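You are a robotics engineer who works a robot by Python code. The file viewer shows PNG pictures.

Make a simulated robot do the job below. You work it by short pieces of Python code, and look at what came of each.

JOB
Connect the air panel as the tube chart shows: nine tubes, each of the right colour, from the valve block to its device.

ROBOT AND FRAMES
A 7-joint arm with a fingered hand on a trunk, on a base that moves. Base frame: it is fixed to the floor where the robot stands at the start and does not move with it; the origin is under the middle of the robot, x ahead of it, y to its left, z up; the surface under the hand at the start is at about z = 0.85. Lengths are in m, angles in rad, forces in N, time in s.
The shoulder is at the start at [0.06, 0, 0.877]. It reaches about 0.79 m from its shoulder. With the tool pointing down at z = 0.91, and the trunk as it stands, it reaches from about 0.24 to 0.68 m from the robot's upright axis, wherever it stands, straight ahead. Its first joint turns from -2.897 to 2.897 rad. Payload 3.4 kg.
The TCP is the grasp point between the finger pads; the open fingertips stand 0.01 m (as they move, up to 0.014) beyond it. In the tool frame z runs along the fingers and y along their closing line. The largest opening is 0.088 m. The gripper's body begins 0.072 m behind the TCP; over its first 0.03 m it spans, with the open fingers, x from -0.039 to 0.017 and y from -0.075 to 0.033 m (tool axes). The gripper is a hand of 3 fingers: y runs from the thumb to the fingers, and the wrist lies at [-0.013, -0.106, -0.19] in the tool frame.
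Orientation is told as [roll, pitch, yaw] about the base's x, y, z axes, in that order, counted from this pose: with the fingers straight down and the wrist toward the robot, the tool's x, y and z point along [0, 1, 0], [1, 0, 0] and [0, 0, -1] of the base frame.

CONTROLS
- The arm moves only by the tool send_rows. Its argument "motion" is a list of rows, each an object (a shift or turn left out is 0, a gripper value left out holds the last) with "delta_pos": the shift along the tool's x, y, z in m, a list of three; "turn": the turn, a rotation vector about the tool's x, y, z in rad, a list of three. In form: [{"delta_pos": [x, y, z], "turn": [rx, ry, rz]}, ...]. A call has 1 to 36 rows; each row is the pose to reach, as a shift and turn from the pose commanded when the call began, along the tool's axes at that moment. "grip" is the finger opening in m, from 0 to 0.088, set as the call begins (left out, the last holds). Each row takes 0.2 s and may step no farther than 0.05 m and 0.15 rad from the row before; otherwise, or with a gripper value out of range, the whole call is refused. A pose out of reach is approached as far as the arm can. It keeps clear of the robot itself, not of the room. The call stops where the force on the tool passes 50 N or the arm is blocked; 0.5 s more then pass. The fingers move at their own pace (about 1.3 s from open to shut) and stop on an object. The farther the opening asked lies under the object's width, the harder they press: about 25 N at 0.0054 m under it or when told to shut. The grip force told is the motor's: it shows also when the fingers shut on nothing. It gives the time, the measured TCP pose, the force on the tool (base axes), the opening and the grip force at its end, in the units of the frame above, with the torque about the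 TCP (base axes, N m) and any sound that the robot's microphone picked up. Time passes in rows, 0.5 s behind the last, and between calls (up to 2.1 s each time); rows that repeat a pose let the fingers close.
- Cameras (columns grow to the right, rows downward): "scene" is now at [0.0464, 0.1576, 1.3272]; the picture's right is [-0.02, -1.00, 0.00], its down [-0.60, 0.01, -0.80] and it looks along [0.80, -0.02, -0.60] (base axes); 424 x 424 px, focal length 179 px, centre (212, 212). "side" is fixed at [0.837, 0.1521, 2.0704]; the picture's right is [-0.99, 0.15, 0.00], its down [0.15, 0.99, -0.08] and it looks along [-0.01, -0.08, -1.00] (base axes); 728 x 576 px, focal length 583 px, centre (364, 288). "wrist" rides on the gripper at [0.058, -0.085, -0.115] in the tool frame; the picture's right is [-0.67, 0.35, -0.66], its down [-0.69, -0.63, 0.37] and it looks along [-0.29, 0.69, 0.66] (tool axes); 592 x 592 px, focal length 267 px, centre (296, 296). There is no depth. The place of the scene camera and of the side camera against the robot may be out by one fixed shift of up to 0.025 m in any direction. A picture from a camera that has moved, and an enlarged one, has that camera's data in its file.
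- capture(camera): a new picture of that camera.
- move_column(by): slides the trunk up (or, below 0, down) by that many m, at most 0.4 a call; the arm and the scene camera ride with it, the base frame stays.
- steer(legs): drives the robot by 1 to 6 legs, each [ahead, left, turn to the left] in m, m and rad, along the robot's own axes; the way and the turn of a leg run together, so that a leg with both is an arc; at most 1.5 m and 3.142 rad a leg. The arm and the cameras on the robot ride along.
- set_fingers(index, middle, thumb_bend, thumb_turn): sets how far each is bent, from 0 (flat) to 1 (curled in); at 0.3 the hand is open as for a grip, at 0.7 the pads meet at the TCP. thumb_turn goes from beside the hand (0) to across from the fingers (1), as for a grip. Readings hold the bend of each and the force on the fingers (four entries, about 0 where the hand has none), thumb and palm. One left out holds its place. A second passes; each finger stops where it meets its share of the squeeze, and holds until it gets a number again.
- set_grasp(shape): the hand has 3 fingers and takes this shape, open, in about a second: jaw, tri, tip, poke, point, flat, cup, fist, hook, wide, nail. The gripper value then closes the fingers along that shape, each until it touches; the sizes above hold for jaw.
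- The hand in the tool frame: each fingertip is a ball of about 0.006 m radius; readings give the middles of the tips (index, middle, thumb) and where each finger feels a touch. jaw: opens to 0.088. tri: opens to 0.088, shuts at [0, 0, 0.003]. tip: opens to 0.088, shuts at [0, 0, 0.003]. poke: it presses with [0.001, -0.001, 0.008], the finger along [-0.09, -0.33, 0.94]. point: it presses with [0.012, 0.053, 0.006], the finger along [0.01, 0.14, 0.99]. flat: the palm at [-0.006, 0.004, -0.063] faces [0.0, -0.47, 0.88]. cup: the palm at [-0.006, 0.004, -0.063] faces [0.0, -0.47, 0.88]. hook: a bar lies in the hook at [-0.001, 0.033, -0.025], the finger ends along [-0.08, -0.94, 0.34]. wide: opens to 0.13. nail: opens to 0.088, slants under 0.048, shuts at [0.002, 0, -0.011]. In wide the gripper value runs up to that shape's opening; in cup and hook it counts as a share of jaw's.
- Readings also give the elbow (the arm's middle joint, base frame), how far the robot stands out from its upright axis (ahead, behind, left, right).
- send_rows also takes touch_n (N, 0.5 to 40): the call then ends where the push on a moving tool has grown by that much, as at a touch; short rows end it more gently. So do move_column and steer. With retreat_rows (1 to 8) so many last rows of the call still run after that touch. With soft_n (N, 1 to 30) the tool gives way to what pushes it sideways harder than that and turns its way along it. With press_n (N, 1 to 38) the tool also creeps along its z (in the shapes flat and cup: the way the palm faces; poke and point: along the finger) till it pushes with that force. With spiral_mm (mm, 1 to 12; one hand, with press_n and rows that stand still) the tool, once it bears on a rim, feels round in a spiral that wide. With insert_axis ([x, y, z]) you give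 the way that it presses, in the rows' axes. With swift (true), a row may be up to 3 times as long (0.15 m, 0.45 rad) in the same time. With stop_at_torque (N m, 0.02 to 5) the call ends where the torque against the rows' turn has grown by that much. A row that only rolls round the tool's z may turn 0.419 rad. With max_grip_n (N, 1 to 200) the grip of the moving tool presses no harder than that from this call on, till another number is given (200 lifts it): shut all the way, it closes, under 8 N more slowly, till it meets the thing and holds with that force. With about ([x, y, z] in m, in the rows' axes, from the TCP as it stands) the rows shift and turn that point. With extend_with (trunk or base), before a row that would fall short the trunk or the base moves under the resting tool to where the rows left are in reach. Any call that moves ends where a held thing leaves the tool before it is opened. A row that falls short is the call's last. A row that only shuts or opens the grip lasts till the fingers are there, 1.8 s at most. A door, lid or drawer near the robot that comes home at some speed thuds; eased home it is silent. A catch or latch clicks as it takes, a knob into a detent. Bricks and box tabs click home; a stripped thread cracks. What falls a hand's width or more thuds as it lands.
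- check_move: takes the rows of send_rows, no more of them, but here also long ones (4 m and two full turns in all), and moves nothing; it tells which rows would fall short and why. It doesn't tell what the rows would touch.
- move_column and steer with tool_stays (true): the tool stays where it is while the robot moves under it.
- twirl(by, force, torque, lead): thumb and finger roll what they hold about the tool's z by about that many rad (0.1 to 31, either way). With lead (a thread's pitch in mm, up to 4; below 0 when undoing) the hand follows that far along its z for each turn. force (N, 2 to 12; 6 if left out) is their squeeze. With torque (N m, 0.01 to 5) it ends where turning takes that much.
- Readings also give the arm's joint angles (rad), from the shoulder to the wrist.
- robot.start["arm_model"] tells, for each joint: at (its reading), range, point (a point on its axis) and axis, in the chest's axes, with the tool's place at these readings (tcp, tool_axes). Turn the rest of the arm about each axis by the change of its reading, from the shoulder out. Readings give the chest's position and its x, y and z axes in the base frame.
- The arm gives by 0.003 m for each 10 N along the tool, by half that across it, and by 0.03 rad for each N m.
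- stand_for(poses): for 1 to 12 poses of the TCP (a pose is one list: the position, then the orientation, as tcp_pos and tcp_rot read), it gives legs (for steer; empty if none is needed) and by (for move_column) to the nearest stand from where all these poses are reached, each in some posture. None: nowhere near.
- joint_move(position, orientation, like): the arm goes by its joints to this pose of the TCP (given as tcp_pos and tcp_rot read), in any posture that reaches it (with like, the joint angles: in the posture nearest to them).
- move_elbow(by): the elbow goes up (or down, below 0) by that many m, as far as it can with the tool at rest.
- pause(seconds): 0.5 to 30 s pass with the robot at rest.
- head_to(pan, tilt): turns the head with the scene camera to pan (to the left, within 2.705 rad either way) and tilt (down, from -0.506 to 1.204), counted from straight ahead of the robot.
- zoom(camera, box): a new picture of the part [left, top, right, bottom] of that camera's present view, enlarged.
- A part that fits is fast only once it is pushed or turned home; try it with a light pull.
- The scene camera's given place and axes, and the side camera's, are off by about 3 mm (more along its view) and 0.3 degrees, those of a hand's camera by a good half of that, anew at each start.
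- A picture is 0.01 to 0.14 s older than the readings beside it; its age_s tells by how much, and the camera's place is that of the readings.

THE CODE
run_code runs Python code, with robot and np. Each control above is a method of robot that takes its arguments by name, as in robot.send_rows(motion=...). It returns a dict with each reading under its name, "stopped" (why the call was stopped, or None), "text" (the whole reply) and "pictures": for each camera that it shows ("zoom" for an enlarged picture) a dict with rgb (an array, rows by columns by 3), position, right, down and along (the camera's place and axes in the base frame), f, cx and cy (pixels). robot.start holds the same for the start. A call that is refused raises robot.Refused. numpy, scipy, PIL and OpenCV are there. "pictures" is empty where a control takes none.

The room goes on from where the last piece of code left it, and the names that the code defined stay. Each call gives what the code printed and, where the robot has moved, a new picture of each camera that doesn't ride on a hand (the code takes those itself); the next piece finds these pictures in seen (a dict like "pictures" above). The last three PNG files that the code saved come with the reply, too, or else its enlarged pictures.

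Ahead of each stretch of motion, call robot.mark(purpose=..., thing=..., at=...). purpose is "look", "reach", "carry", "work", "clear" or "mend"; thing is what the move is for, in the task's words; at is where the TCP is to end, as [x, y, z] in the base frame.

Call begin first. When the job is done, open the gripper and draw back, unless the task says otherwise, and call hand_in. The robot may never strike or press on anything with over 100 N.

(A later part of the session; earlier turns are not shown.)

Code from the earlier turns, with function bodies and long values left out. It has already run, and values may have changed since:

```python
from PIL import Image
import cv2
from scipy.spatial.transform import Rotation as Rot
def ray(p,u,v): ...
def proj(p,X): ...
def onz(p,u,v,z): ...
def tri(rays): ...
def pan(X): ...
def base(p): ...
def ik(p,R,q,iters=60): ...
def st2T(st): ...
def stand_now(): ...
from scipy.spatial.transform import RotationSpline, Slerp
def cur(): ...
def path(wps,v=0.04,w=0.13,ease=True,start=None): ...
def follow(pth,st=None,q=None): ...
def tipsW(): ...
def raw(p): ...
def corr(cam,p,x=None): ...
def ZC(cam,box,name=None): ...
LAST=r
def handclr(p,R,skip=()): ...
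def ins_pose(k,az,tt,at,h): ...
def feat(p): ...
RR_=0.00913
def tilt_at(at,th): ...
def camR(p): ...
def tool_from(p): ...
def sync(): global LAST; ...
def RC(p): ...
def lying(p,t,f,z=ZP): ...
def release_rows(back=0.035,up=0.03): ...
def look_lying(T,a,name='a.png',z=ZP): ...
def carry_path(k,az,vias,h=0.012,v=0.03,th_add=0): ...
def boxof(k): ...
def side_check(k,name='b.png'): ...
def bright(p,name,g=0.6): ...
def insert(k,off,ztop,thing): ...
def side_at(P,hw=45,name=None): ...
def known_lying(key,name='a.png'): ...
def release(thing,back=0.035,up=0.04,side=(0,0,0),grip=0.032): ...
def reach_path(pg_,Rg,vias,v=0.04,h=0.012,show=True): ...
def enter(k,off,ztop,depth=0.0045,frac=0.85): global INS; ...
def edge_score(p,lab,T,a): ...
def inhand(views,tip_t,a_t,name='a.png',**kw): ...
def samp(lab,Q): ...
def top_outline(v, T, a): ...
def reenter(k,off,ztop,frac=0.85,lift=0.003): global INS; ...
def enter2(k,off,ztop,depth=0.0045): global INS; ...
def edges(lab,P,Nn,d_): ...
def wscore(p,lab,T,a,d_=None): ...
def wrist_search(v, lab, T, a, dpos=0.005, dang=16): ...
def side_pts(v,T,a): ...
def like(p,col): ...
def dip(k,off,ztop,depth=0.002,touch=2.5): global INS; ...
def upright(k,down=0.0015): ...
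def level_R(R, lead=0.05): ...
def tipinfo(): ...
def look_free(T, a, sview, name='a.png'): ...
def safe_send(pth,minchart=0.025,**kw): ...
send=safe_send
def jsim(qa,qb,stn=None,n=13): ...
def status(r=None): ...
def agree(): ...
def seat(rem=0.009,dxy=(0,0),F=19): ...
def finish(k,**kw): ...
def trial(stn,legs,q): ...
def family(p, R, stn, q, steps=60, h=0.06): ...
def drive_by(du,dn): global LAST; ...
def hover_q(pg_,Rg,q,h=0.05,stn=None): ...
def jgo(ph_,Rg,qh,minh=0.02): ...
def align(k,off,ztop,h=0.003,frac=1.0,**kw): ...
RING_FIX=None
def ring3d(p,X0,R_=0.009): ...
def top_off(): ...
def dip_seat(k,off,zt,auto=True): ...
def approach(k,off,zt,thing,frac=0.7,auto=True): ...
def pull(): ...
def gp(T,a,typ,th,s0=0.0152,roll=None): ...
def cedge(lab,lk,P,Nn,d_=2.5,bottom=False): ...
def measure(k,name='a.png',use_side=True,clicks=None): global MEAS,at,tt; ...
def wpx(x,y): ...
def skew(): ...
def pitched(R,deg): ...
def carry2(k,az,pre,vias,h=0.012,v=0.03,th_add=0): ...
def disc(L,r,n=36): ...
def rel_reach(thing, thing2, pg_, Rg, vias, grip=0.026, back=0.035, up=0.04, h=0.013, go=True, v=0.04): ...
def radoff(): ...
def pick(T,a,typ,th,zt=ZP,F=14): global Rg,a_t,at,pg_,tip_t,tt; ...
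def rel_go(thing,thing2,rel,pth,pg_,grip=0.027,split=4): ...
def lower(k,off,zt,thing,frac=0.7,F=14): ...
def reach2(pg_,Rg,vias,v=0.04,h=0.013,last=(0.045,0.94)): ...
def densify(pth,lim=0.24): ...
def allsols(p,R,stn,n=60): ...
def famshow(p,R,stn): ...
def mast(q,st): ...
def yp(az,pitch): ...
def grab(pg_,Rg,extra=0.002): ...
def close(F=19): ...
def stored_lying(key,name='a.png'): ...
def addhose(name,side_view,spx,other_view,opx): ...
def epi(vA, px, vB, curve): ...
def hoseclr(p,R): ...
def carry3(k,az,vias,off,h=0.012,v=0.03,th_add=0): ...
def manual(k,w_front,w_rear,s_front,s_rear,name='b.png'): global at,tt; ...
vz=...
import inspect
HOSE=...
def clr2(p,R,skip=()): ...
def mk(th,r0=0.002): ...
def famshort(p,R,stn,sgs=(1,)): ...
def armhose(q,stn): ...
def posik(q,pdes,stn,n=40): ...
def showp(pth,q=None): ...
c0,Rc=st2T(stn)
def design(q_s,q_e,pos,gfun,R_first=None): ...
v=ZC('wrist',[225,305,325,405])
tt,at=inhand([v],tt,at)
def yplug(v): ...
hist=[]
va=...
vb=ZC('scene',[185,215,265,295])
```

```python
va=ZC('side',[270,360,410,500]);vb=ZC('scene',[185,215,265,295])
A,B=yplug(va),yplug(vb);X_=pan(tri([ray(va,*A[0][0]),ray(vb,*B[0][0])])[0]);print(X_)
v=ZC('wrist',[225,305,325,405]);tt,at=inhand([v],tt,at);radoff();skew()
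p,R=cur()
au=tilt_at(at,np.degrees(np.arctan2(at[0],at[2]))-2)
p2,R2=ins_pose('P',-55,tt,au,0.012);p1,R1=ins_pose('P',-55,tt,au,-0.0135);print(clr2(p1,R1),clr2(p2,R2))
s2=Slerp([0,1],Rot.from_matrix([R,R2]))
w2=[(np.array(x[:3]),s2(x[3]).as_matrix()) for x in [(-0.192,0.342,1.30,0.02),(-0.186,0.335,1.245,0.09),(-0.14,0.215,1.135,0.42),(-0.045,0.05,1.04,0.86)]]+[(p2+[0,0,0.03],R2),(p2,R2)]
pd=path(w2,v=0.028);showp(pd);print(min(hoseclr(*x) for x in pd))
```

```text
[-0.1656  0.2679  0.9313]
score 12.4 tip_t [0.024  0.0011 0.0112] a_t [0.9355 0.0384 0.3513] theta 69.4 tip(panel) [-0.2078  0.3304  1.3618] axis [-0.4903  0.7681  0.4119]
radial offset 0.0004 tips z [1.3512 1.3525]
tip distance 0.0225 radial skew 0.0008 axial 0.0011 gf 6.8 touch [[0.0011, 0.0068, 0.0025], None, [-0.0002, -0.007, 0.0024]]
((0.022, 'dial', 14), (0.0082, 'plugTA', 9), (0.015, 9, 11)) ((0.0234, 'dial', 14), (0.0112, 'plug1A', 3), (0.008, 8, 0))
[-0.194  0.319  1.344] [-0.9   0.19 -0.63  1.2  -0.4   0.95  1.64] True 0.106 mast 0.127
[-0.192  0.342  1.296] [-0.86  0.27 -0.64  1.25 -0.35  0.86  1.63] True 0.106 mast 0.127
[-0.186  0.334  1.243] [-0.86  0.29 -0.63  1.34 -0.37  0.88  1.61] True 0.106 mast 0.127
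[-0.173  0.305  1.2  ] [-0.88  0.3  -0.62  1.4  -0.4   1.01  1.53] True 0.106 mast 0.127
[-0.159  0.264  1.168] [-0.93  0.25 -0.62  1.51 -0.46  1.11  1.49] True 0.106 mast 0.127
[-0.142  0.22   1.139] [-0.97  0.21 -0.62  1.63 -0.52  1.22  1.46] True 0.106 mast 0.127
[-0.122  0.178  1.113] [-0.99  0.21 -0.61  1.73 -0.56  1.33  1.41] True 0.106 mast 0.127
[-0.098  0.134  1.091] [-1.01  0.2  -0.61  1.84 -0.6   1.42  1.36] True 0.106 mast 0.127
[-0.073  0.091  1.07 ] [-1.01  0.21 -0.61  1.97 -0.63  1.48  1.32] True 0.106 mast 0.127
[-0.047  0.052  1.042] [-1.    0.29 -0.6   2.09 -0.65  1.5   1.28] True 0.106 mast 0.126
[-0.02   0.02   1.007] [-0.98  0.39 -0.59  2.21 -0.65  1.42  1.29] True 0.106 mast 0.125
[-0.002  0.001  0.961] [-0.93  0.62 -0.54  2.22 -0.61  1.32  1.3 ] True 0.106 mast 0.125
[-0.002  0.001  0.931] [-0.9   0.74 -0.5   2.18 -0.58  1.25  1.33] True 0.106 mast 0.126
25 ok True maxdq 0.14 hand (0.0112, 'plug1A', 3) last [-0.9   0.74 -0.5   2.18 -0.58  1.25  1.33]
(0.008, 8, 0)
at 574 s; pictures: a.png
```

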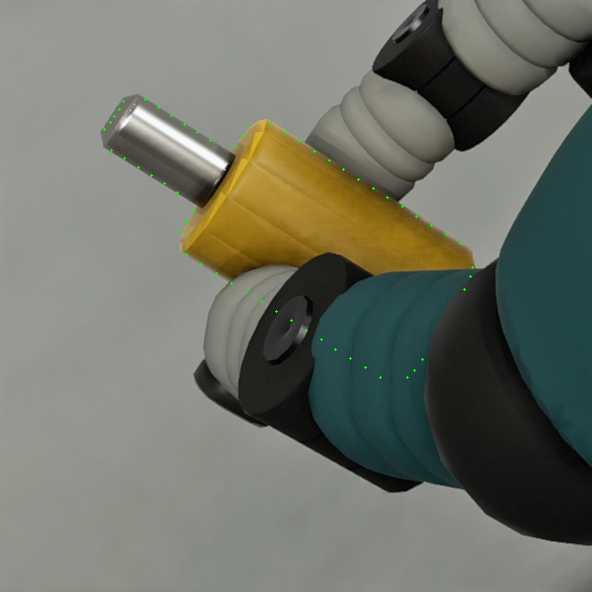

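```python
for th in (68,74,80):
    print('P',th)
    for az in (-60,-55,-50,-47,-15,-8,0,10,20):
        p1,R1=ins_pose('P',az,*mk(th,0.003),-0.0135);print('    ',az,clr2(p1,R1))
```

```text
P 68
     -60 ((0.0368, 'dial', 14), (0.0025, 'plugTA', 9), (0.009, 9, 11))
     -55 ((0.0237, 'dial', 14), (0.0066, 'plugTA', 9), (0.014, 9, 11))
     -50 ((0.011, 'dial', 14), (0.0032, 'reg', 14), (0.018, 8, 11))
     -47 ((0.0035, 'dial', 14), (-0.0054, 'reg', 14), (0.019, 8, 11))
     -15 ((0.0099, 'dial', 15), (0.008, 'valve', 0), (0.046, 5, 11))
     -8 ((0.0227, 'dial', 356), (0.008, 'valve', 0), (0.048, 3, 13))
     0 ((0.0331, 'dial', 358), (0.008, 'valve', 0), (0.05, 0, 13))
     10 ((0.0475, 'dial', 9), (0.008, 'valve', 0), (0.047, 0, 13))
     20 ((0.0542, 'dial', 8), (0.008, 'valve', 0), (0.044, 0, 13))
P 74
     -60 ((0.0351, 'dial', 14), (-0.0015, 'plugTA', 9), (0.008, 9, 11))
     -55 ((0.0221, 'dial', 14), (0.003, 'plugTA', 9), (0.013, 9, 11))
     -50 ((0.0092, 'dial', 14), (0.0017, 'reg', 14), (0.017, 8, 11))
     -47 ((0.0018, 'dial', 14), (-0.0068, 'reg', 14), (0.018, 8, 11))
     -15 ((0.0052, 'dial', 306), (0.0033, 'reg', 15), (0.047, 3, 13))
     -8 ((0.0117, 'dial', 357), (0.0068, 'valve', 0), (0.049, 3, 13))
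     0 ((0.0232, 'dial', 359), (0.0068, 'valve', 0), (0.05, 0, 13))
     10 ((0.042, 'dial', 360), (0.0068, 'valve', 0), (0.048, 0, 13))
     20 ((0.0504, 'dial', 8), (0.0068, 'valve', 0), (0.045, 0, 13))
P 80
     -60 ((0.0321, 'dial', 14), (-0.0105, 'plate', 14), (0.01, 9, 11))
     -55 ((0.0191, 'dial', 14), (-0.0105, 'plate', 14), (0.015, 9, 11))
     -50 ((0.0062, 'dial', 14), (-0.0105, 'plate', 14), (0.018, 8, 11))
     -47 ((-0.0014, 'dial', 14), (-0.0105, 'plate', 14), (0.019, 8, 11))
     -15 ((0.0, 'dial', 211), (-0.0105, 'plate', 14), (0.047, 3, 13))
     -8 ((0.0021, 'dial', 359), (-0.0035, 'table', 14), (0.049, 3, 13))
     0 ((0.0151, 'dial', 361), (-0.0035, 'table', 14), (0.051, 0, 13))
     10 ((0.0358, 'dial', 362), (-0.0035, 'table', 14), (0.049, 0, 13))
     20 ((0.0477, 'dial', 8), (-0.0035, 'table', 14), (0.046, 0, 13))
at 574 s; pictures: none, as the robot has not moved
```

```python
au=tilt_at(at,69)
p2,R2=ins_pose('P',-54,tt,au,0.014);print(clr2(p2,R2))
s2=Slerp([0,1],Rot.from_matrix([R,R2]))
w2=[(np.array(x[:3]),s2(x[3]).as_matrix()) for x in [(-0.191,0.343,1.322,0.0),(-0.187,0.345,1.275,0.03),(-0.176,0.315,1.22,0.12),(-0.135,0.21,1.135,0.43),(-0.04,0.045,1.045,0.86)]]+[(p2+[0,0,0.035],R2),(p2,R2)]
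pd=path(w2,v=0.028);print(len(pd),min(hoseclr(*x) for x in pd),min(handclr(*x) for x in pd))
robot.mark(purpose='carry',thing='yellow tube to valve P',at=list(base(p2)))
send(pd,grip=0.0,max_grip_n=16)
skew()
off,zt=measure('P')
```

```text
((0.0207, 'dial', 14), (0.013, 'plug1A', 3), (0.008, 8, 0))
25 (0.008, 8, 0) (0.013, 'plug1A', 3)
t 580.5 | tcp [-0.0029  0.0036  0.9356] F [ 0.6 -0.7  0.1] w 0.0091 gf 6.9 q [-0.92  0.74 -0.51  2.17 -0.59  1.27  1.31] chest 1.120 clr 0.107
tip distance 0.0230 radial skew -0.0012 axial -0.0005 gf 6.9 touch [[-0.0004, 0.0068, 0.0033], None, [-0.0006, -0.007, 0.0032]]
wrist only: score 11.1 ring-tip [ 0.0004 -0.0003 -0.0197] axis [-0.0823  0.0092 -0.9966]
side: top score 1.16 depth -0.0005 lateral 0.0006; bottom score 0.38 dd 0.0002
joint: ring-tip [ 0.0006 -0.0003 -0.0197] axis [-0.0755  0.0066 -0.9971] theta 71.6 ring [-0.002   0.0012  0.8924] ft [[0.0005, 0.0108, 0.0025], [-0.0004, -0.0122, 0.0034]]
at 581 s; pictures: scene, side, a.png
```

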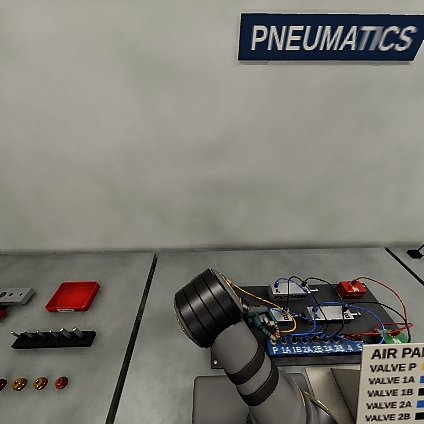

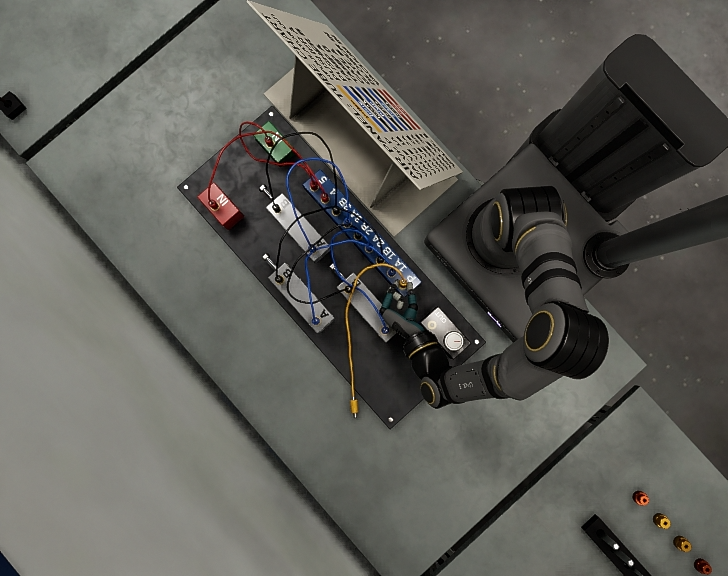

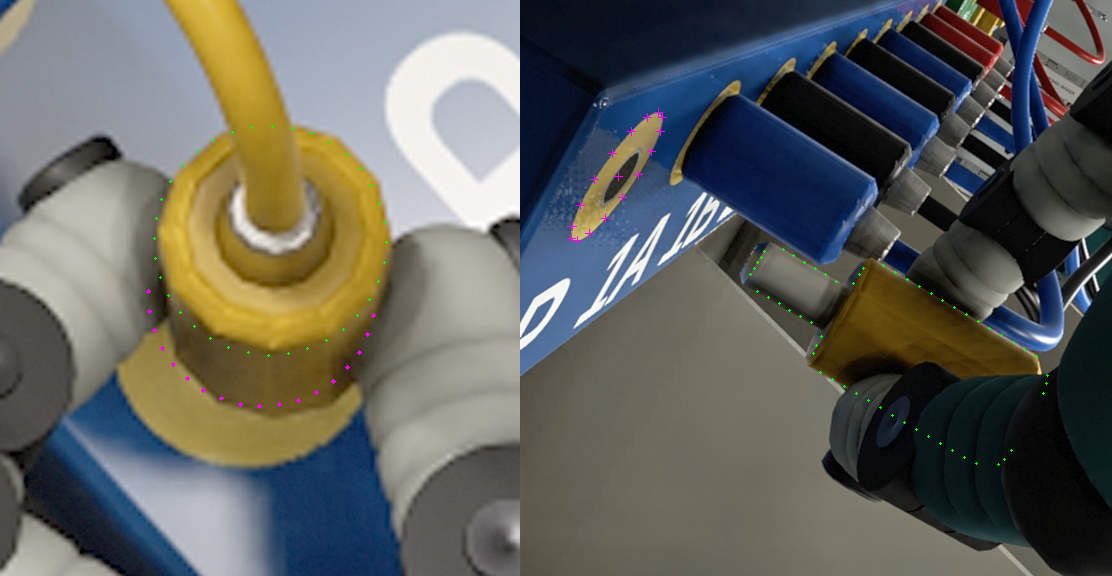

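```python
off,zt=lower('P',off,zt,'yellow tube end at valve P',0.5,F=15)
print(clr2(*cur()))
```

```text
seat clearance (0.0054, 'plugTA', 9)
t 581.5 | tcp [-0.0038  0.0023  0.9199] F [-0.3  0.2  0.3] w 0.0091 gf 6.9 q [-0.91  0.83 -0.48  2.14 -0.57  1.27  1.34] chest 1.120 clr 0.106
ring far off [-0.0038  0.0084  0.8961]
wrist only: score 11.7 ring-tip [ 0.0015 -0.0009 -0.0024] axis [-0.0447  0.0068 -0.999 ]
side: top score 1.17 depth 0.0010 lateral 0.0013; bottom score 0.20 dd 0.0004
joint: ring-tip [-0.     -0.0003 -0.0024] axis [-0.0297  0.001  -0.9996] theta 71.2 ring [-0.0008  0.0004  0.893 ] ft [[0.0005, 0.0108, 0.0025], [-0.0004, -0.0122, 0.0034]]
agree 0.0016
tip distance 0.0230 radial skew -0.0011 axial -0.0006 gf 6.9 touch [[0.0003, 0.0075, 0.0027], None, [0.0003, -0.0076, 0.003]]
((0.0208, 'dial', 14), (0.0105, 'plugTA', 8), (0.011, 8, 0))
at 582 s; pictures: scene, side, b.png
```

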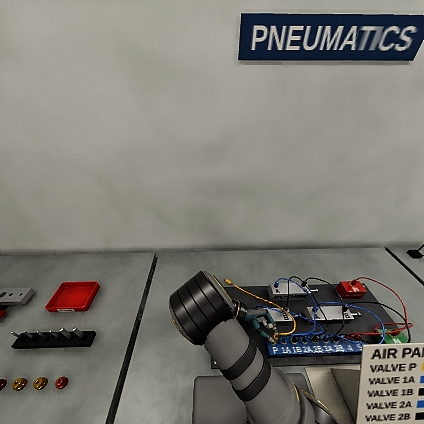

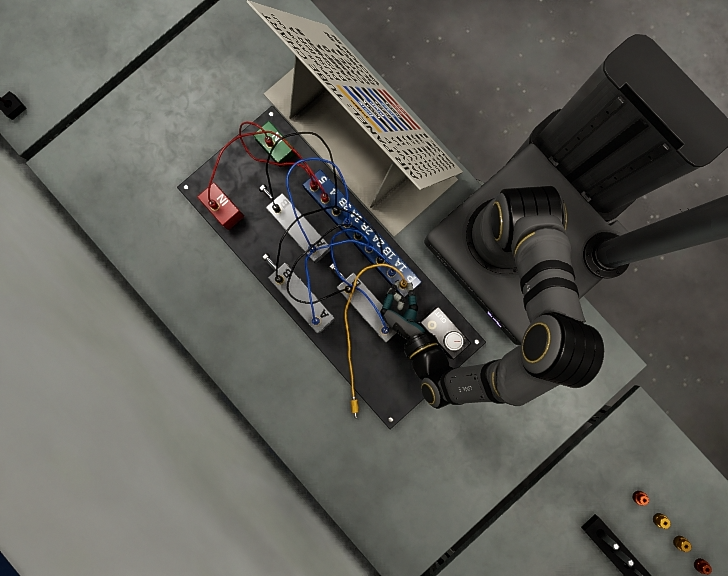

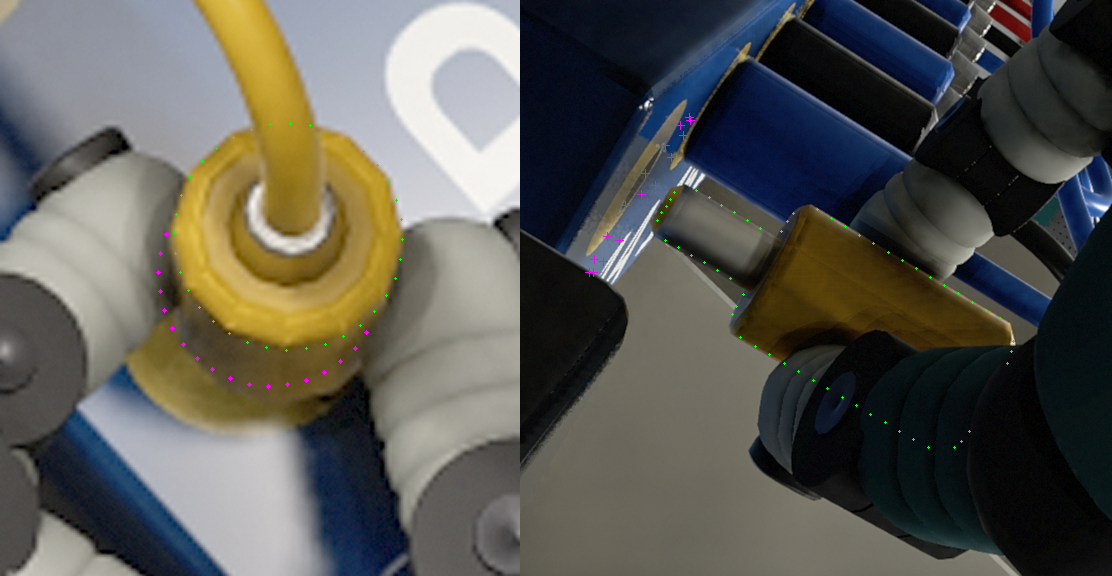

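```python
src=inspect.getsource(measure); print(src[:900]); print(RING_FIX)
v=MEAS['v'];bright(v,'a.png',0.6)
```

```text
        B_,U_=slide(T),slide(T-a*0.037);a=(B_-U_)/np.linalg.norm(B_-U_);T=(B_+U_)/
None
at 582 s; pictures: a.png
```

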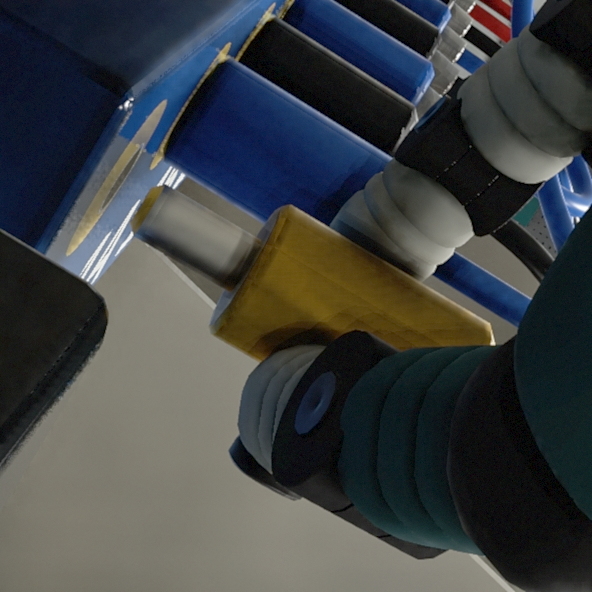

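```python
o_,d_=ray(v,116,177.5);o_=np.array(o_);d_=np.array(d_);d_/=np.linalg.norm(d_)
XP=o_+d_*np.linalg.norm(base(np.array([-0.002,0.0012,0.8924]))-o_);print(pan(XP), 'ring size check',np.linalg.norm(np.array(ray(v,165,100)[1])/np.linalg.norm(ray(v,165,100)[1])-np.array(ray(v,67,255)[1])/np.linalg.norm(ray(v,67,255)[1]))*np.linalg.norm(XP-o_)/2,RR_)
ring3d_auto=ring3d
ring3d=lambda *a,**k: XP
tt,at=MEAS['tt0'],MEAS['at0']
off,zt=measure('P',clicks=((287,237),(272,290)))
vs=MEAS['vs'];print('ring in side picture',(proj(vs,XP)-[234,144])*2)
```

```text
[-0.0017  0.0021  0.8917] ring size check 0.00895777129478961 0.00913
wrist only: score 12.1 ring-tip [ 0.0006  0.0007 -0.0036] axis [-0.0393  0.0001 -0.9992]
side: top score 1.17 depth -0.0002 lateral 0.0001; bottom score -1.98 dd -0.0008
joint: ring-tip [ 0.0018  0.0002 -0.0036] axis [-0.0681  0.0112 -0.9976] theta 72.9 ring [-0.0017  0.0021  0.8917] ft [[0.0005, 0.0108, 0.0025], [-0.0004, -0.0122, 0.0034]]
ring in side picture [243.5721 301.3435]
at 582 s; pictures: a.png
```

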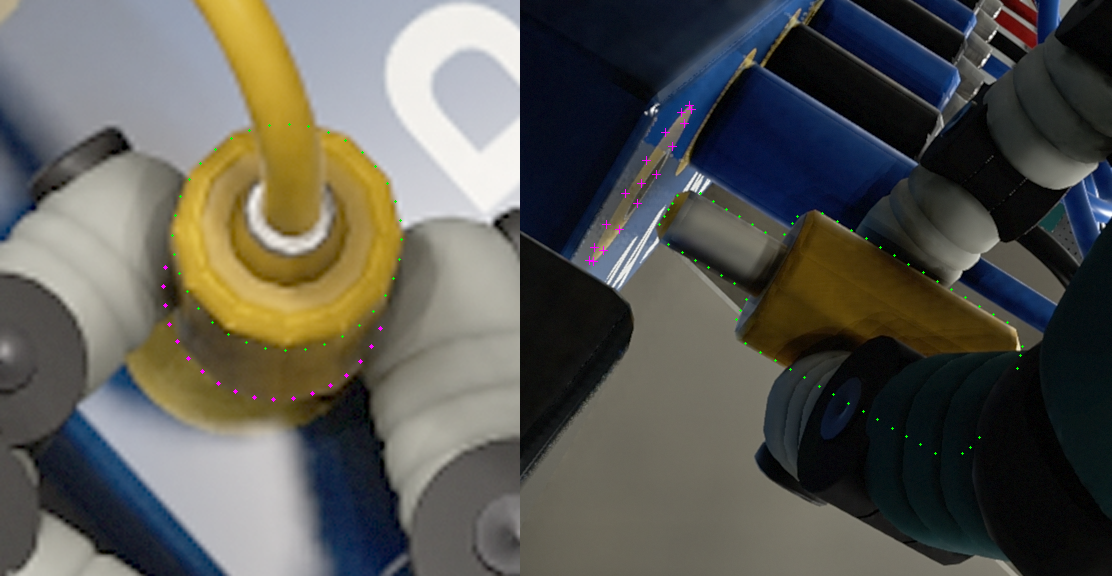

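```python
dip('P',off,zt,0.004,3.5);tipinfo()
o,z=measure('P','c.png');print(top_off());skew();print(clr2(*cur()))
```

```text
t 584.0 | tcp [-0.0014  0.004   0.9125] F [ 1.2 -0.1  2.4] w 0.0086 gf 15.1 q [-0.9   0.85 -0.48  2.13 -0.56  1.25  1.35] chest 1.120 clr 0.106
depth 0.0031 [[-0.0002, 0.0101, 0.0029], [-0.0078, -0.0022, -0.0508], [-0.0012, -0.0122, 0.0034]]
   thumb-index dz 0.0009 mid y -0.0011 mid [-0.0004  0.0007  0.9139]
wrist only: score 11.1 ring-tip [ 0.0002 -0.0009  0.001 ] axis [-0.063   0.0149 -0.9979]
side: top score 1.17 depth 0.0003 lateral 0.0002; bottom score 0.15 dd -0.0014
joint: ring-tip [ 0.0017 -0.0015  0.0009] axis [-0.1121  0.0339 -0.9931] theta 75.5 ring [-0.0017  0.0021  0.8917] ft [[-0.0002, 0.0101, 0.0029], [-0.0012, -0.0122, 0.0034]]
[-0.0024 -0.0002]
tip distance 0.0223 radial skew -0.0007 axial -0.0008 gf 15.1 touch [[0.0003, 0.0069, 0.0032], None, [-0.0002, -0.0077, 0.0028]]
((0.0218, 'dial', 14), (0.0069, 'plugTA', 8), (0.013, 9, 11))
at 584 s; pictures: scene, side, c.png
```

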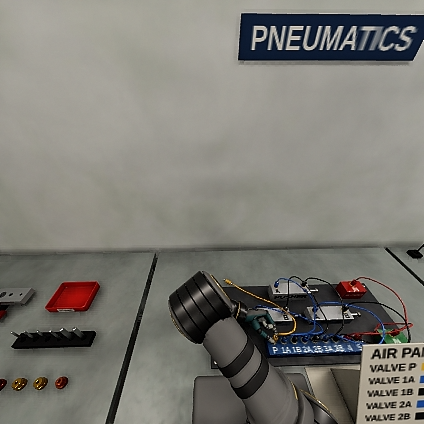

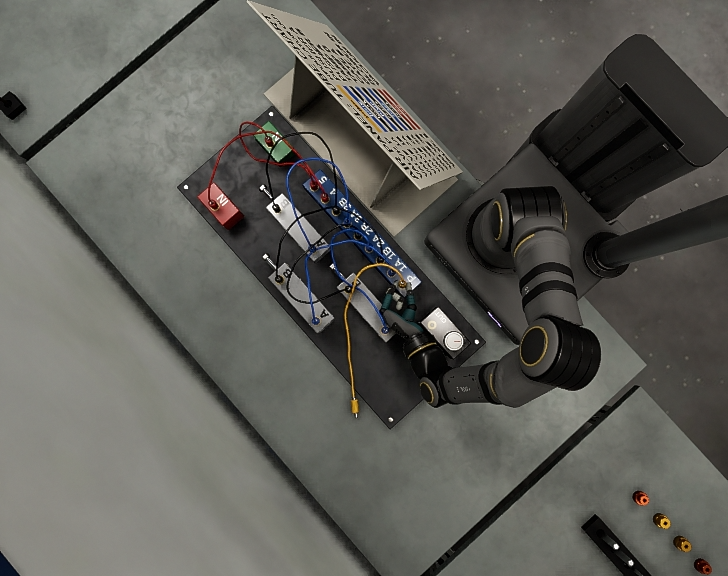

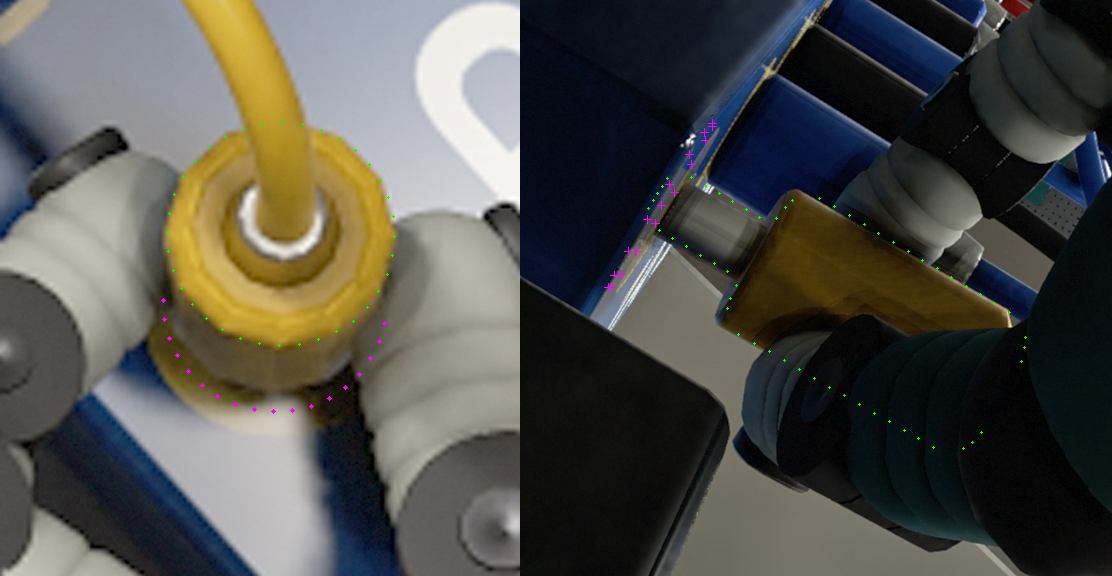

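```python
w=sync();c=proj(corr('wrist',w),[XP])[0];print(c)
vz=ZC('wrist',[int(c[0])-16,int(c[1])-20,int(c[0])+30,int(c[1])+26]);bright(vz,'a.png',0.55)
vs=MEAS['vs'];print('ring in side picture',(proj(vs,XP)-[234,144])*2)
cs=proj(corr('scene',robot.capture(camera='scene')['pictures']['scene']),[XP])[0];print(cs)
vc=ZC('scene',[int(cs[0])-20,int(cs[1])-25,int(cs[0])+20,int(cs[1])+15]);bright(vc,'b.png',0.7)
```

```text
247.9718783970973
Traceback (most recent call last):
  File "code278", line 2, in <module>
    vz=ZC('wrist',[int(c[0])-16,int(c[1])-20,int(c[0])+30,int(c[1])+26]);bright(vz,'a.png',0.55)
                       ~^^^
IndexError: invalid index to scalar variable.
at 584 s; pictures: none, as the robot has not moved
```

```python
c=np.ravel(proj(corr('wrist',w),XP));print(c)
vz=ZC('wrist',[int(c[0])-16,int(c[1])-20,int(c[0])+30,int(c[1])+26]);bright(vz,'a.png',0.55)
vs=MEAS['vs'];print('ring in side picture',(proj(vs,XP)-[234,144])*2)
cs=np.ravel(proj(corr('scene',robot.capture(camera='scene')['pictures']['scene']),XP));print(cs)
vc=ZC('scene',[int(cs[0])-20,int(cs[1])-25,int(cs[0])+20,int(cs[1])+15]);bright(vc,'b.png',0.7)
```

```text
[247.9719 329.659 ]
ring in side picture [273.9721 301.3435]
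[272.2733 340.4263]
at 584 s; pictures: a.png, b.png
```

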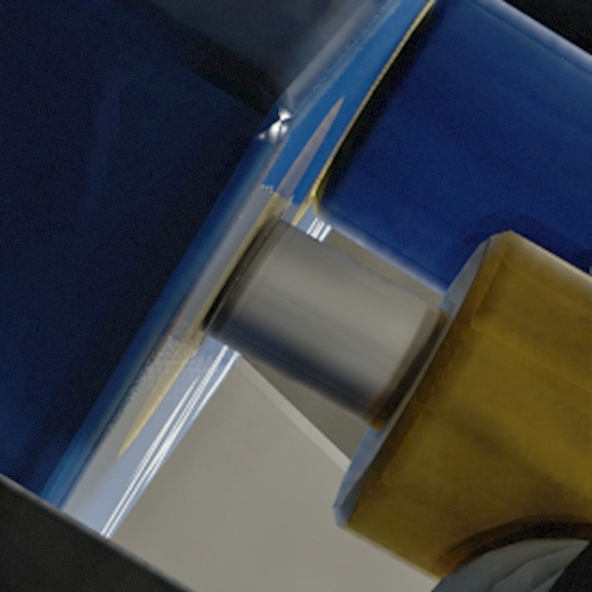

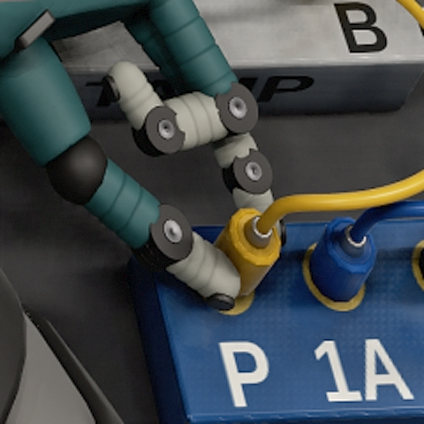

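```python
p,R=cur();ft=np.array(LAST['fingertips']);cm=(ft[0]+ft[2])/2;Pc=p+R@cm
ya=R[:,1].copy();ya[2]=0;ya/=np.linalg.norm(ya)
sg=1 if (Rot.from_rotvec(ya*0.1).as_matrix()@R)[2,2]<R[2,2] else -1
pth=[]
for s in (0.15,0.4,0.65,0.88,1,1):
    Q=Rot.from_rotvec(ya*sg*np.radians(10)*s).as_matrix()@R
    pth.append((Pc+np.array([-0.0015,-0.0004,-0.0012])*s-Q@cm,Q))
print(pth[-1][1][:,2],clr2(pth[-1][0]+[0,0,-0.016],pth[-1][1]))
send(pth,grip=0.0,max_grip_n=15)
T_old=p+R@tt;p,Rn=cur();at=Rn.T@np.array([0,0,-1.0]);tt=Rn.T@(T_old-p)
o,z=measure('P','c.png');print(top_off());skew();print(clr2(*cur()))
w=sync();c=np.ravel(proj(corr('wrist',w),XP))
vz=ZC('wrist',[int(c[0])-16,int(c[1])-20,int(c[0])+30,int(c[1])+26]);bright(vz,'a.png',0.55)
```

```text
[ 0.5066 -0.7038 -0.498 ] ((0.0221, 'dial', 14), (0.0041, 'valve', 0), (0.018, 9, 11))
t 585.4 | tcp [-0.0016  0.0022  0.9119] F [ 2.8 -0.3  2.9] w 0.0086 gf 14.9 q [-0.94  0.74 -0.52  2.23 -0.58  1.14  1.44] chest 1.120 clr 0.106
wrist only: score 11.4 ring-tip [0.0005 0.0001 0.0029] axis [-0.056   0.0216 -0.9982]
side: top score 1.12 depth 0.0001 lateral 0.0009; bottom score 0.16 dd -0.0004
joint: ring-tip [ 0.001  -0.0001  0.0029] axis [-0.0703  0.0271 -0.9972] theta 64.0 ring [-0.0017  0.0021  0.8917] ft [[-0.0002, 0.0101, 0.0029], [-0.0003, -0.0113, 0.0017]]
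[-0.0016  0.0009]
tip distance 0.0214 radial skew 0.0010 axial -0.0006 gf 14.9 touch [[0.0002, 0.0084, 0.003], None, [0.0006, -0.0074, 0.0021]]
((0.0214, 'dial', 14), (0.0107, 'plug1A', 3), (0.014, 8, 0))
at 585 s; pictures: scene, side, c.png, a.png
```

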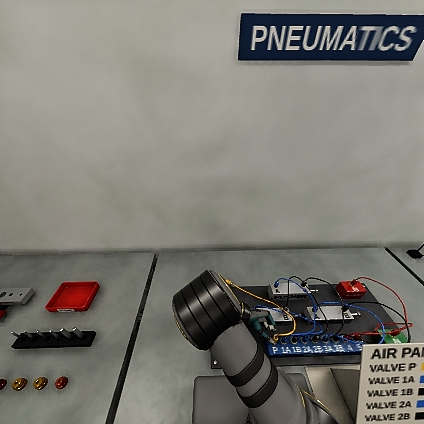

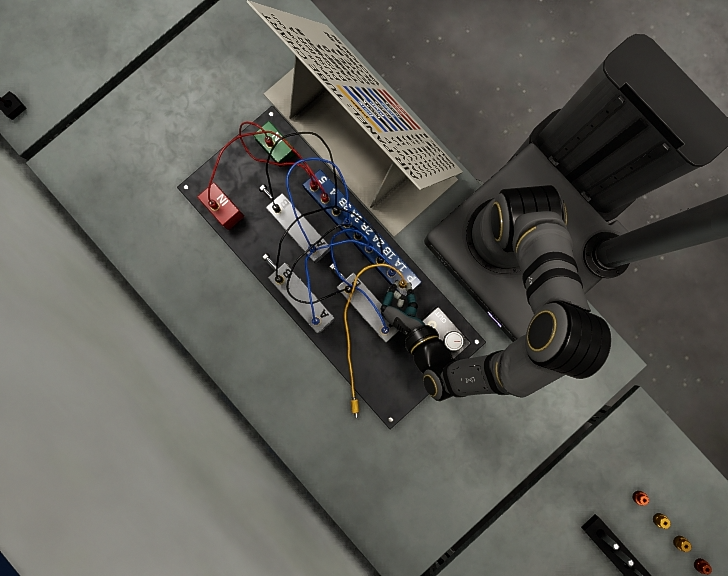

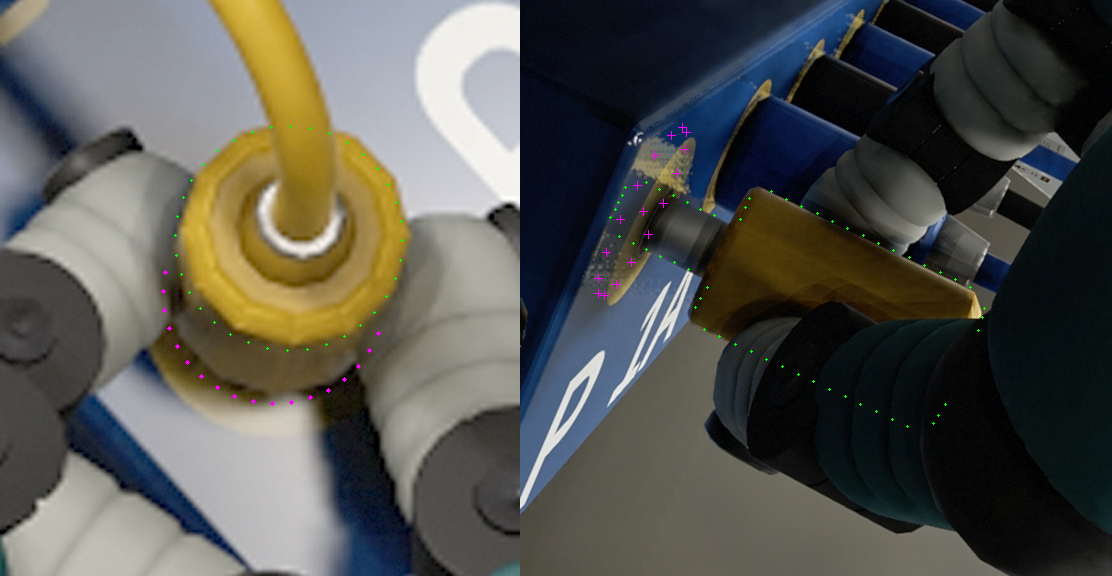

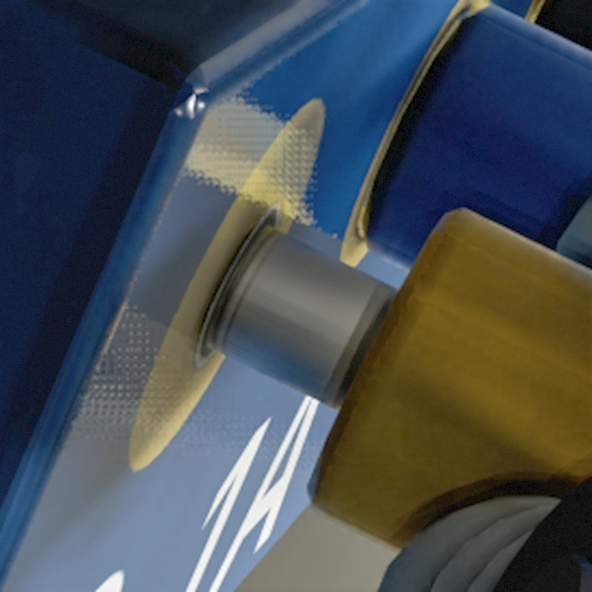

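```python
finish('P',dxy=(-0.0002,0.0003),rem=0.0078)
```

```text
t 587.8 | tcp [-0.0032  0.0046  0.9009] F [ 1.4  0.1 17. ] w 0.008 gf 18.9 q [-0.92  0.79 -0.5   2.2  -0.56  1.12  1.45] chest 1.119 clr 0.108
   > heard: snap
   thumb-index dz 0.0046 mid y 0.0005 mid [-0.0018  0.0016  0.9009]
sank 0.0123
t 589.1 | tcp [-0.0034  0.0017  0.9052] F [ 1.5  0.3 -9.1] w 0.0077 gf 19.4 q [-0.93  0.75 -0.51  2.22 -0.57  1.13  1.45] chest 1.120 clr 0.107
   > mean force: [0.31, -0.93, -8.7]
SEATED P pull -9.1
at 589 s; pictures: scene, side, a.png
```

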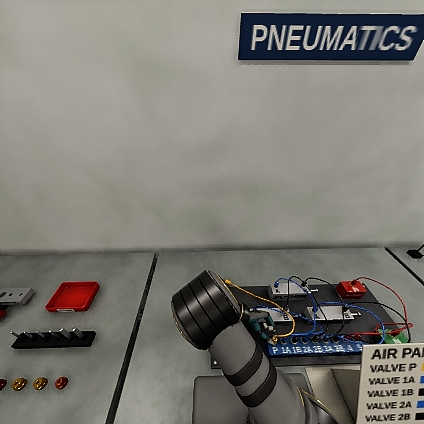

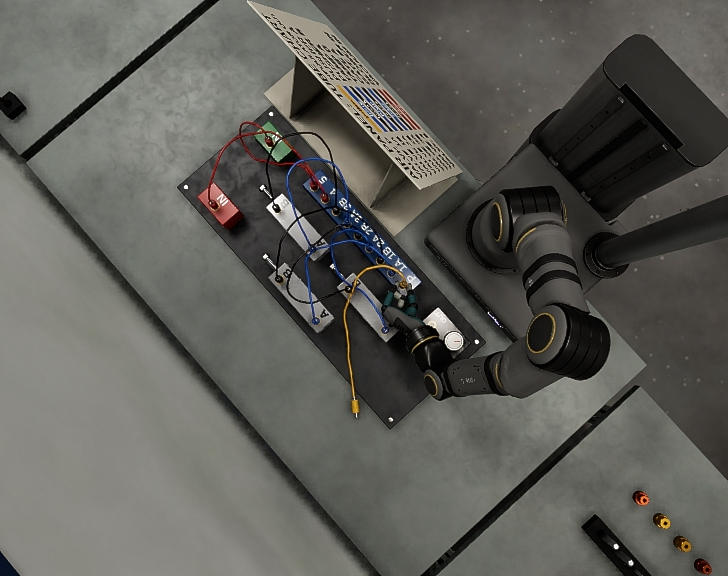

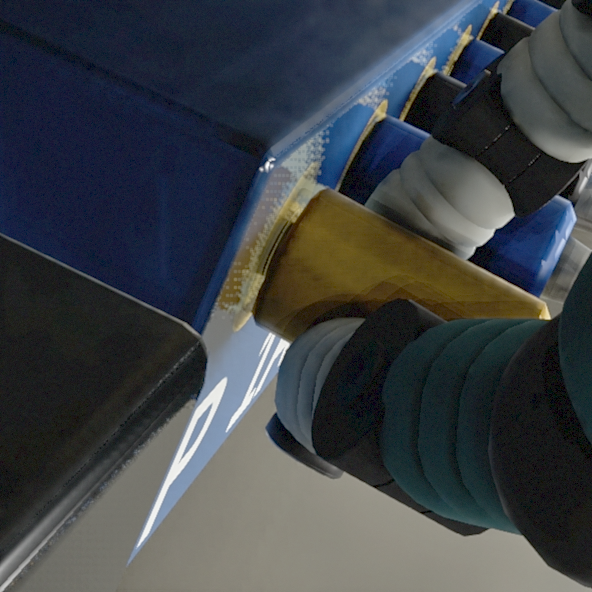

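```python
ring3d=ring3d_auto
tv=ZC('side',[325,378,385,438],'a.png')
hv=ZC('side',[300,250,470,420],'b.png')
hs=ZC('scene',[215,265,305,355],'c.png')
```

```text
at 589 s; pictures: a.png, b.png, c.png
```

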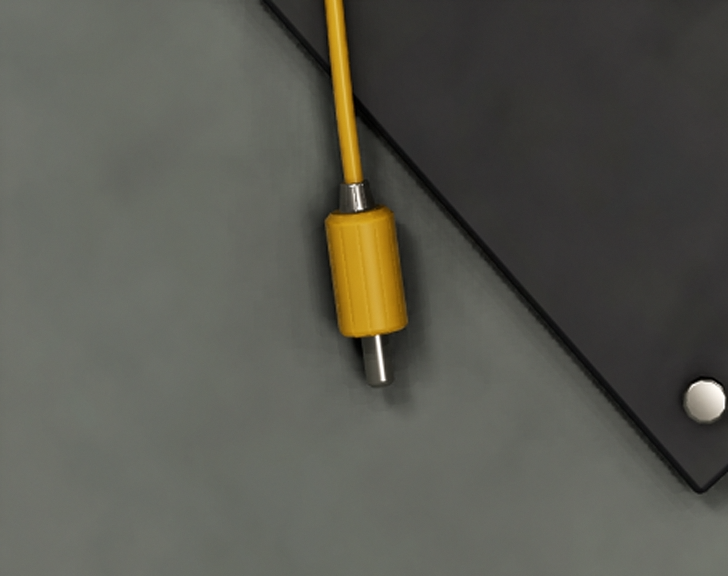

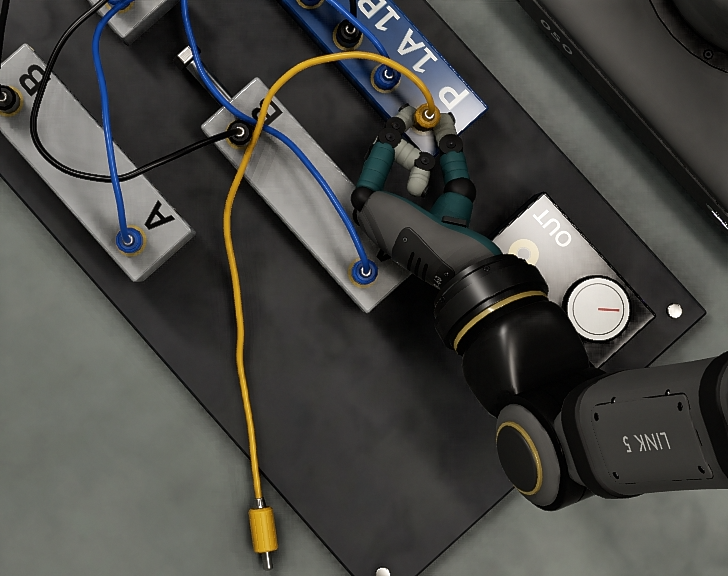

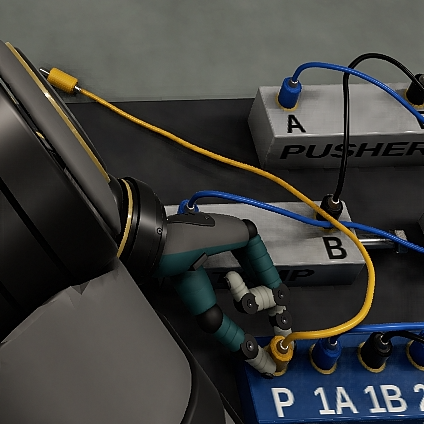

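```python
T,a=lying(tv,(380,385),(354,183))
Y=[epi(hv,px,hs,[(287,340),(300,333),(335,328),(360,310),(371,270),(355,237),(320,208),(270,177),(200,150),(140,124),(82,91)]) for px in [(415,78),(360,55),(300,68),(265,108),(235,180),(228,240),(238,320),(245,400),(255,470)]]
for y in Y: print(y[0].round(3),round(y[1],4))
HOSE=np.vstack([HOSE,[[0,0,0.94]]]+[y[0] for y in Y[:6]])
pg_,Rg,tip_t,a_t=gp(T,a,'B',52,s0=0.0142);print(pg_,clr2(pg_,Rg),'thumb',pg_-Rg[:,1]*0.019)
stn=stand_now();famshort(pg_,Rg,stn,(-1,))
print(np.round(LAST['joint angles'],2))
```

```text
clicks [-0.1409  0.2506  0.8575] len 0.0432 az 145.7 | fit [-0.1411  0.2506  0.8575] az 145.7
[0.016 0.006 1.059] 0.0001
[0.05  0.009 0.949] 0.0006
[0.068 0.038 0.942] 0.0003
[0.065 0.068 0.929] 0.0
[0.047 0.109 0.901] 0.0002
[-0.013  0.148  0.9  ] 0.0383
[-0.051  0.173  0.9  ] 0.0371
[-0.015  0.158  0.902] 0.0509
[-0.042  0.174  0.903] 0.0599
[-0.1199  0.2362  0.8602] ((0.0821, 'dial', 13), (0.004, 'plate', 0), (0.013, 13, 12)) thumb [-0.1306  0.2205  0.8605]
   [-1.22  1.38 -1.1   2.27 -0.37 -0.95  2.35] mast 0.110 chart 0.107 [-0.29 -0.09  1.15]
   [-0.71  0.84 -0.64  2.27 -0.27 -0.75  1.57] mast 0.127 chart 0.107 [-0.18 -0.03  1.27]
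   [-0.02  0.68  0.02  2.27 -0.05 -0.68  0.92] mast 0.127 chart 0.099 [-0.06 -0.02  1.3 ]
   [ 0.65  0.85  0.67  2.27  0.18 -0.71  0.24] mast 0.127 chart 0.031 [ 0.05 -0.02  1.27]
   [ 1.13  1.39  1.1   2.27  0.36 -0.88 -0.56] mast 0.127 chart -0.056 [ 0.16 -0.07  1.15]
[-0.93  0.75 -0.51  2.22 -0.57  1.13  1.45]
at 589 s; pictures: none, as the robot has not moved
```

```python
HOSE=HOSE[:-6];HOSE=np.vstack([HOSE,[[0.012,0.003,0.952],[0.05,0.009,0.955],[0.068,0.038,0.95],[0.06,0.07,0.95],[0.04,0.115,0.93],[0.01,0.15,0.905]]])
pg_,Rg,tip_t,a_t=gp(T,a,'B',55,s0=0.014);print(clr2(pg_,Rg))
c0,Rc=st2T(stn);p,R=cur();qn=np.array(LAST['joint angles'])
qg,ok=ik(Rc.T@(pg_-c0),Rc.T@Rg,np.array([-0.71,0.84,-0.64,2.27,-0.27,-0.75,1.57]));print(qg.round(2),armhose(qg,stn))
rel,st0,pb_=release_rows(0.018,0.045);R=st0[1]
ph13=pg_+[0,0,0.013]+Rg[:,1]*0.002
sl=Slerp([0,1],Rot.from_matrix([R,Rg]))
best=None
for vias in ([(-0.04,0.04,1.0,0.08),(-0.085,0.12,1.02,0.36),(-0.112,0.205,0.985,0.74)],[(-0.04,0.035,1.005,0.08),(-0.09,0.11,1.03,0.4),(-0.115,0.2,0.99,0.8)]):
    wps=[(pb_,R)]+[(np.array(x[:3]),sl(x[3]).as_matrix()) for x in vias]+[(pg_+[0,0,0.05]-0.012*Rg[:,2],sl(0.96).as_matrix()),(ph13,Rg)]
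    pthC=rel+path(wps,v=0.032,start=st0)
    qs=showp(pthC);print('hose',min(hoseclr(*x) for x in pthC[5:]),'hand',min(handclr(*x) for x in pthC[5:-2]))
    for q in family(p,R,stn,qn)[::2]:
        if abs(q[2]-qn[2])<0.25:
            f=follow(pthC,q=q);print('   ',q[2].round(2),all(x[1] for x in f),f[-1][0].round(2),'dq %.2f'%np.abs(np.diff([x[0] for x in f],axis=0)).max())
    best=best or pthC
```

```text
((0.086, 'dial', 13), (0.0044, 'plate', 0), (0.022, 13, 12))
[-0.74  0.82 -0.65  2.26 -0.27 -0.67  1.56] (0.022, 24, 12)
[-0.003  0.002  0.905] [-0.93  0.76 -0.51  2.22 -0.57  1.13  1.45] True 0.107 mast 0.125
[-0.003  0.002  0.905] [-0.93  0.76 -0.51  2.22 -0.57  1.13  1.45] True 0.107 mast 0.125
[-0.01   0.012  0.951] [-0.97  0.6  -0.56  2.22 -0.6   1.25  1.38] True 0.107 mast 0.124
[-0.039  0.038  0.999] [-1.02  0.4  -0.6   2.17 -0.63  1.37  1.33] True 0.107 mast 0.124
[-0.067  0.082  1.015] [-1.02  0.28 -0.61  2.09 -0.63  1.29  1.34] True 0.107 mast 0.126
[-0.087  0.125  1.02 ] [-1.    0.21 -0.62  2.06 -0.62  1.12  1.37] True 0.107 mast 0.127
[-0.101  0.163  1.011] [-0.96  0.18 -0.64  2.09 -0.62  0.87  1.42] True 0.107 mast 0.127
[-0.11   0.195  0.993] [-0.91  0.18 -0.67  2.16 -0.64  0.53  1.51] True 0.107 mast 0.127
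[-0.113  0.219  0.963] [-0.94  0.3  -0.81  2.26 -0.72  0.06  1.7 ] True 0.107 mast 0.127
[-0.115  0.235  0.907] [-0.96  0.71 -0.91  2.3  -0.52 -0.54  1.79] True 0.107 mast 0.126
[-0.119  0.238  0.873] [-0.92  0.88 -0.84  2.27 -0.38 -0.69  1.79] True 0.107 mast 0.127
21 ok True maxdq 0.33 hand (0.0065, 'plugP', 7) last [-0.92  0.88 -0.84  2.27 -0.38 -0.69  1.79]
hose (0.019, 4, 1) hand (0.0521, 'plate', 0)
    -0.72 True [-0.65  0.72 -0.58  2.27 -0.26 -0.62  1.45] dq 0.26
    -0.67 True [-0.73  0.76 -0.66  2.27 -0.3  -0.64  1.54] dq 0.27
    -0.6 True [-0.81  0.8  -0.74  2.27 -0.33 -0.66  1.64] dq 0.29
    -0.54 True [-0.88  0.86 -0.81  2.27 -0.37 -0.68  1.74] dq 0.31
    -0.47 True [-0.95  0.91 -0.87  2.27 -0.4  -0.71  1.83] dq 0.35
    -0.41 True [-1.01  0.97 -0.93  2.27 -0.42 -0.73  1.92] dq 0.39
    -0.34 True [-1.04  1.02 -0.96  2.27 -0.44 -0.75  1.99] dq 0.44
    -0.26 True [-1.04  1.01 -0.96  2.27 -0.44 -0.75  1.98] dq 0.45
[-0.003  0.002  0.905] [-0.93  0.76 -0.51  2.22 -0.57  1.13  1.45] True 0.107 mast 0.125
[-0.003  0.002  0.905] [-0.93  0.76 -0.51  2.22 -0.57  1.13  1.45] True 0.107 mast 0.125
[-0.01   0.012  0.95 ] [-0.96  0.61 -0.56  2.22 -0.6   1.25  1.38] True 0.107 mast 0.124
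[-0.036  0.031  1.001] [-1.03  0.38 -0.6   2.19 -0.63  1.38  1.34] True 0.107 mast 0.124
[-0.064  0.064  1.021] [-1.05  0.22 -0.62  2.15 -0.65  1.33  1.37] True 0.107 mast 0.125
[-0.086  0.101  1.03 ] [-1.05  0.13 -0.63  2.12 -0.65  1.2   1.41] True 0.107 mast 0.127
[-0.1    0.135  1.026] [-1.02  0.06 -0.65  2.15 -0.68  0.98  1.47] True 0.107 mast 0.127
[-0.111  0.17   1.012] [-0.99  0.06 -0.68  2.21 -0.71  0.67  1.55] True 0.107 mast 0.127
[-0.115  0.201  0.989] [-0.94  0.13 -0.75  2.29 -0.83  0.27  1.73] True 0.107 mast 0.127
[-0.114  0.228  0.936] [-1.09  0.59 -1.03  2.31 -0.74 -0.36  1.93] True 0.107 mast 0.123
[-0.117  0.238  0.884] [-1.    0.91 -0.94  2.28 -0.47 -0.68  1.91] True 0.107 mast 0.124
22 ok True maxdq 0.32 hand (0.0065, 'plugP', 7) last [-0.99  0.95 -0.91  2.27 -0.42 -0.72  1.9 ]
hose (0.02, 4, 1) hand (0.0511, 'plate', 0)
    -0.72 True [-0.77  0.78 -0.7   2.27 -0.32 -0.65  1.59] dq 0.26
    -0.67 True [-0.85  0.83 -0.77  2.27 -0.35 -0.67  1.69] dq 0.27
    -0.6 True [-0.91  0.88 -0.84  2.27 -0.38 -0.69  1.78] dq 0.29
    -0.54 True [-0.97  0.93 -0.89  2.27 -0.41 -0.71  1.86] dq 0.30
    -0.47 True [-1.01  0.98 -0.93  2.27 -0.43 -0.73  1.93] dq 0.33
    -0.41 True [-1.05  1.02 -0.97  2.27 -0.44 -0.75  1.99] dq 0.38
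    -0.34 True [-1.08  1.06 -1.    2.27 -0.45 -0.77  2.05] dq 0.51
    -0.26 True [-1.1   1.09 -1.02  2.27 -0.46 -0.78  2.09] dq 0.66
at 589 s; pictures: none, as the robot has not moved
```

```python
pthC=densify(best,0.27);print(len(pthC))
robot.mark(purpose='reach',thing='yellow tube, free end for REGULATOR OUT',at=list(base(pg_)))
send(pthC+[pthC[-1]],grip=0.024)
Tw,aw=look_lying(T,a)
print([pan(x) for x in tipsW()], LAST['fingertips'])
```

```text
23
t 594.2 | tcp [-0.1194  0.238   0.8725] F [-0.8  0.   0.3] w 0.0218 gf 0.0 q [-0.84  0.82 -0.76  2.27 -0.35 -0.67  1.68] chest 1.120 clr 0.107
wrist fit [-0.1403  0.2505  0.8575] d [ 0.0008 -0.0002 -0.    ] az 147.1 [-0.8392  0.5438 -0.0011]
[array([-0.1095,  0.2529,  0.869 ]), array([-0.0958,  0.2187,  0.9016]), array([-0.1307,  0.2227,  0.8701])] [[-0.0007, 0.0182, 0.0031], [-0.0071, -0.003, -0.0408], [0.0, -0.0187, 0.0031]]
at 594 s; pictures: scene, side, a.png
```

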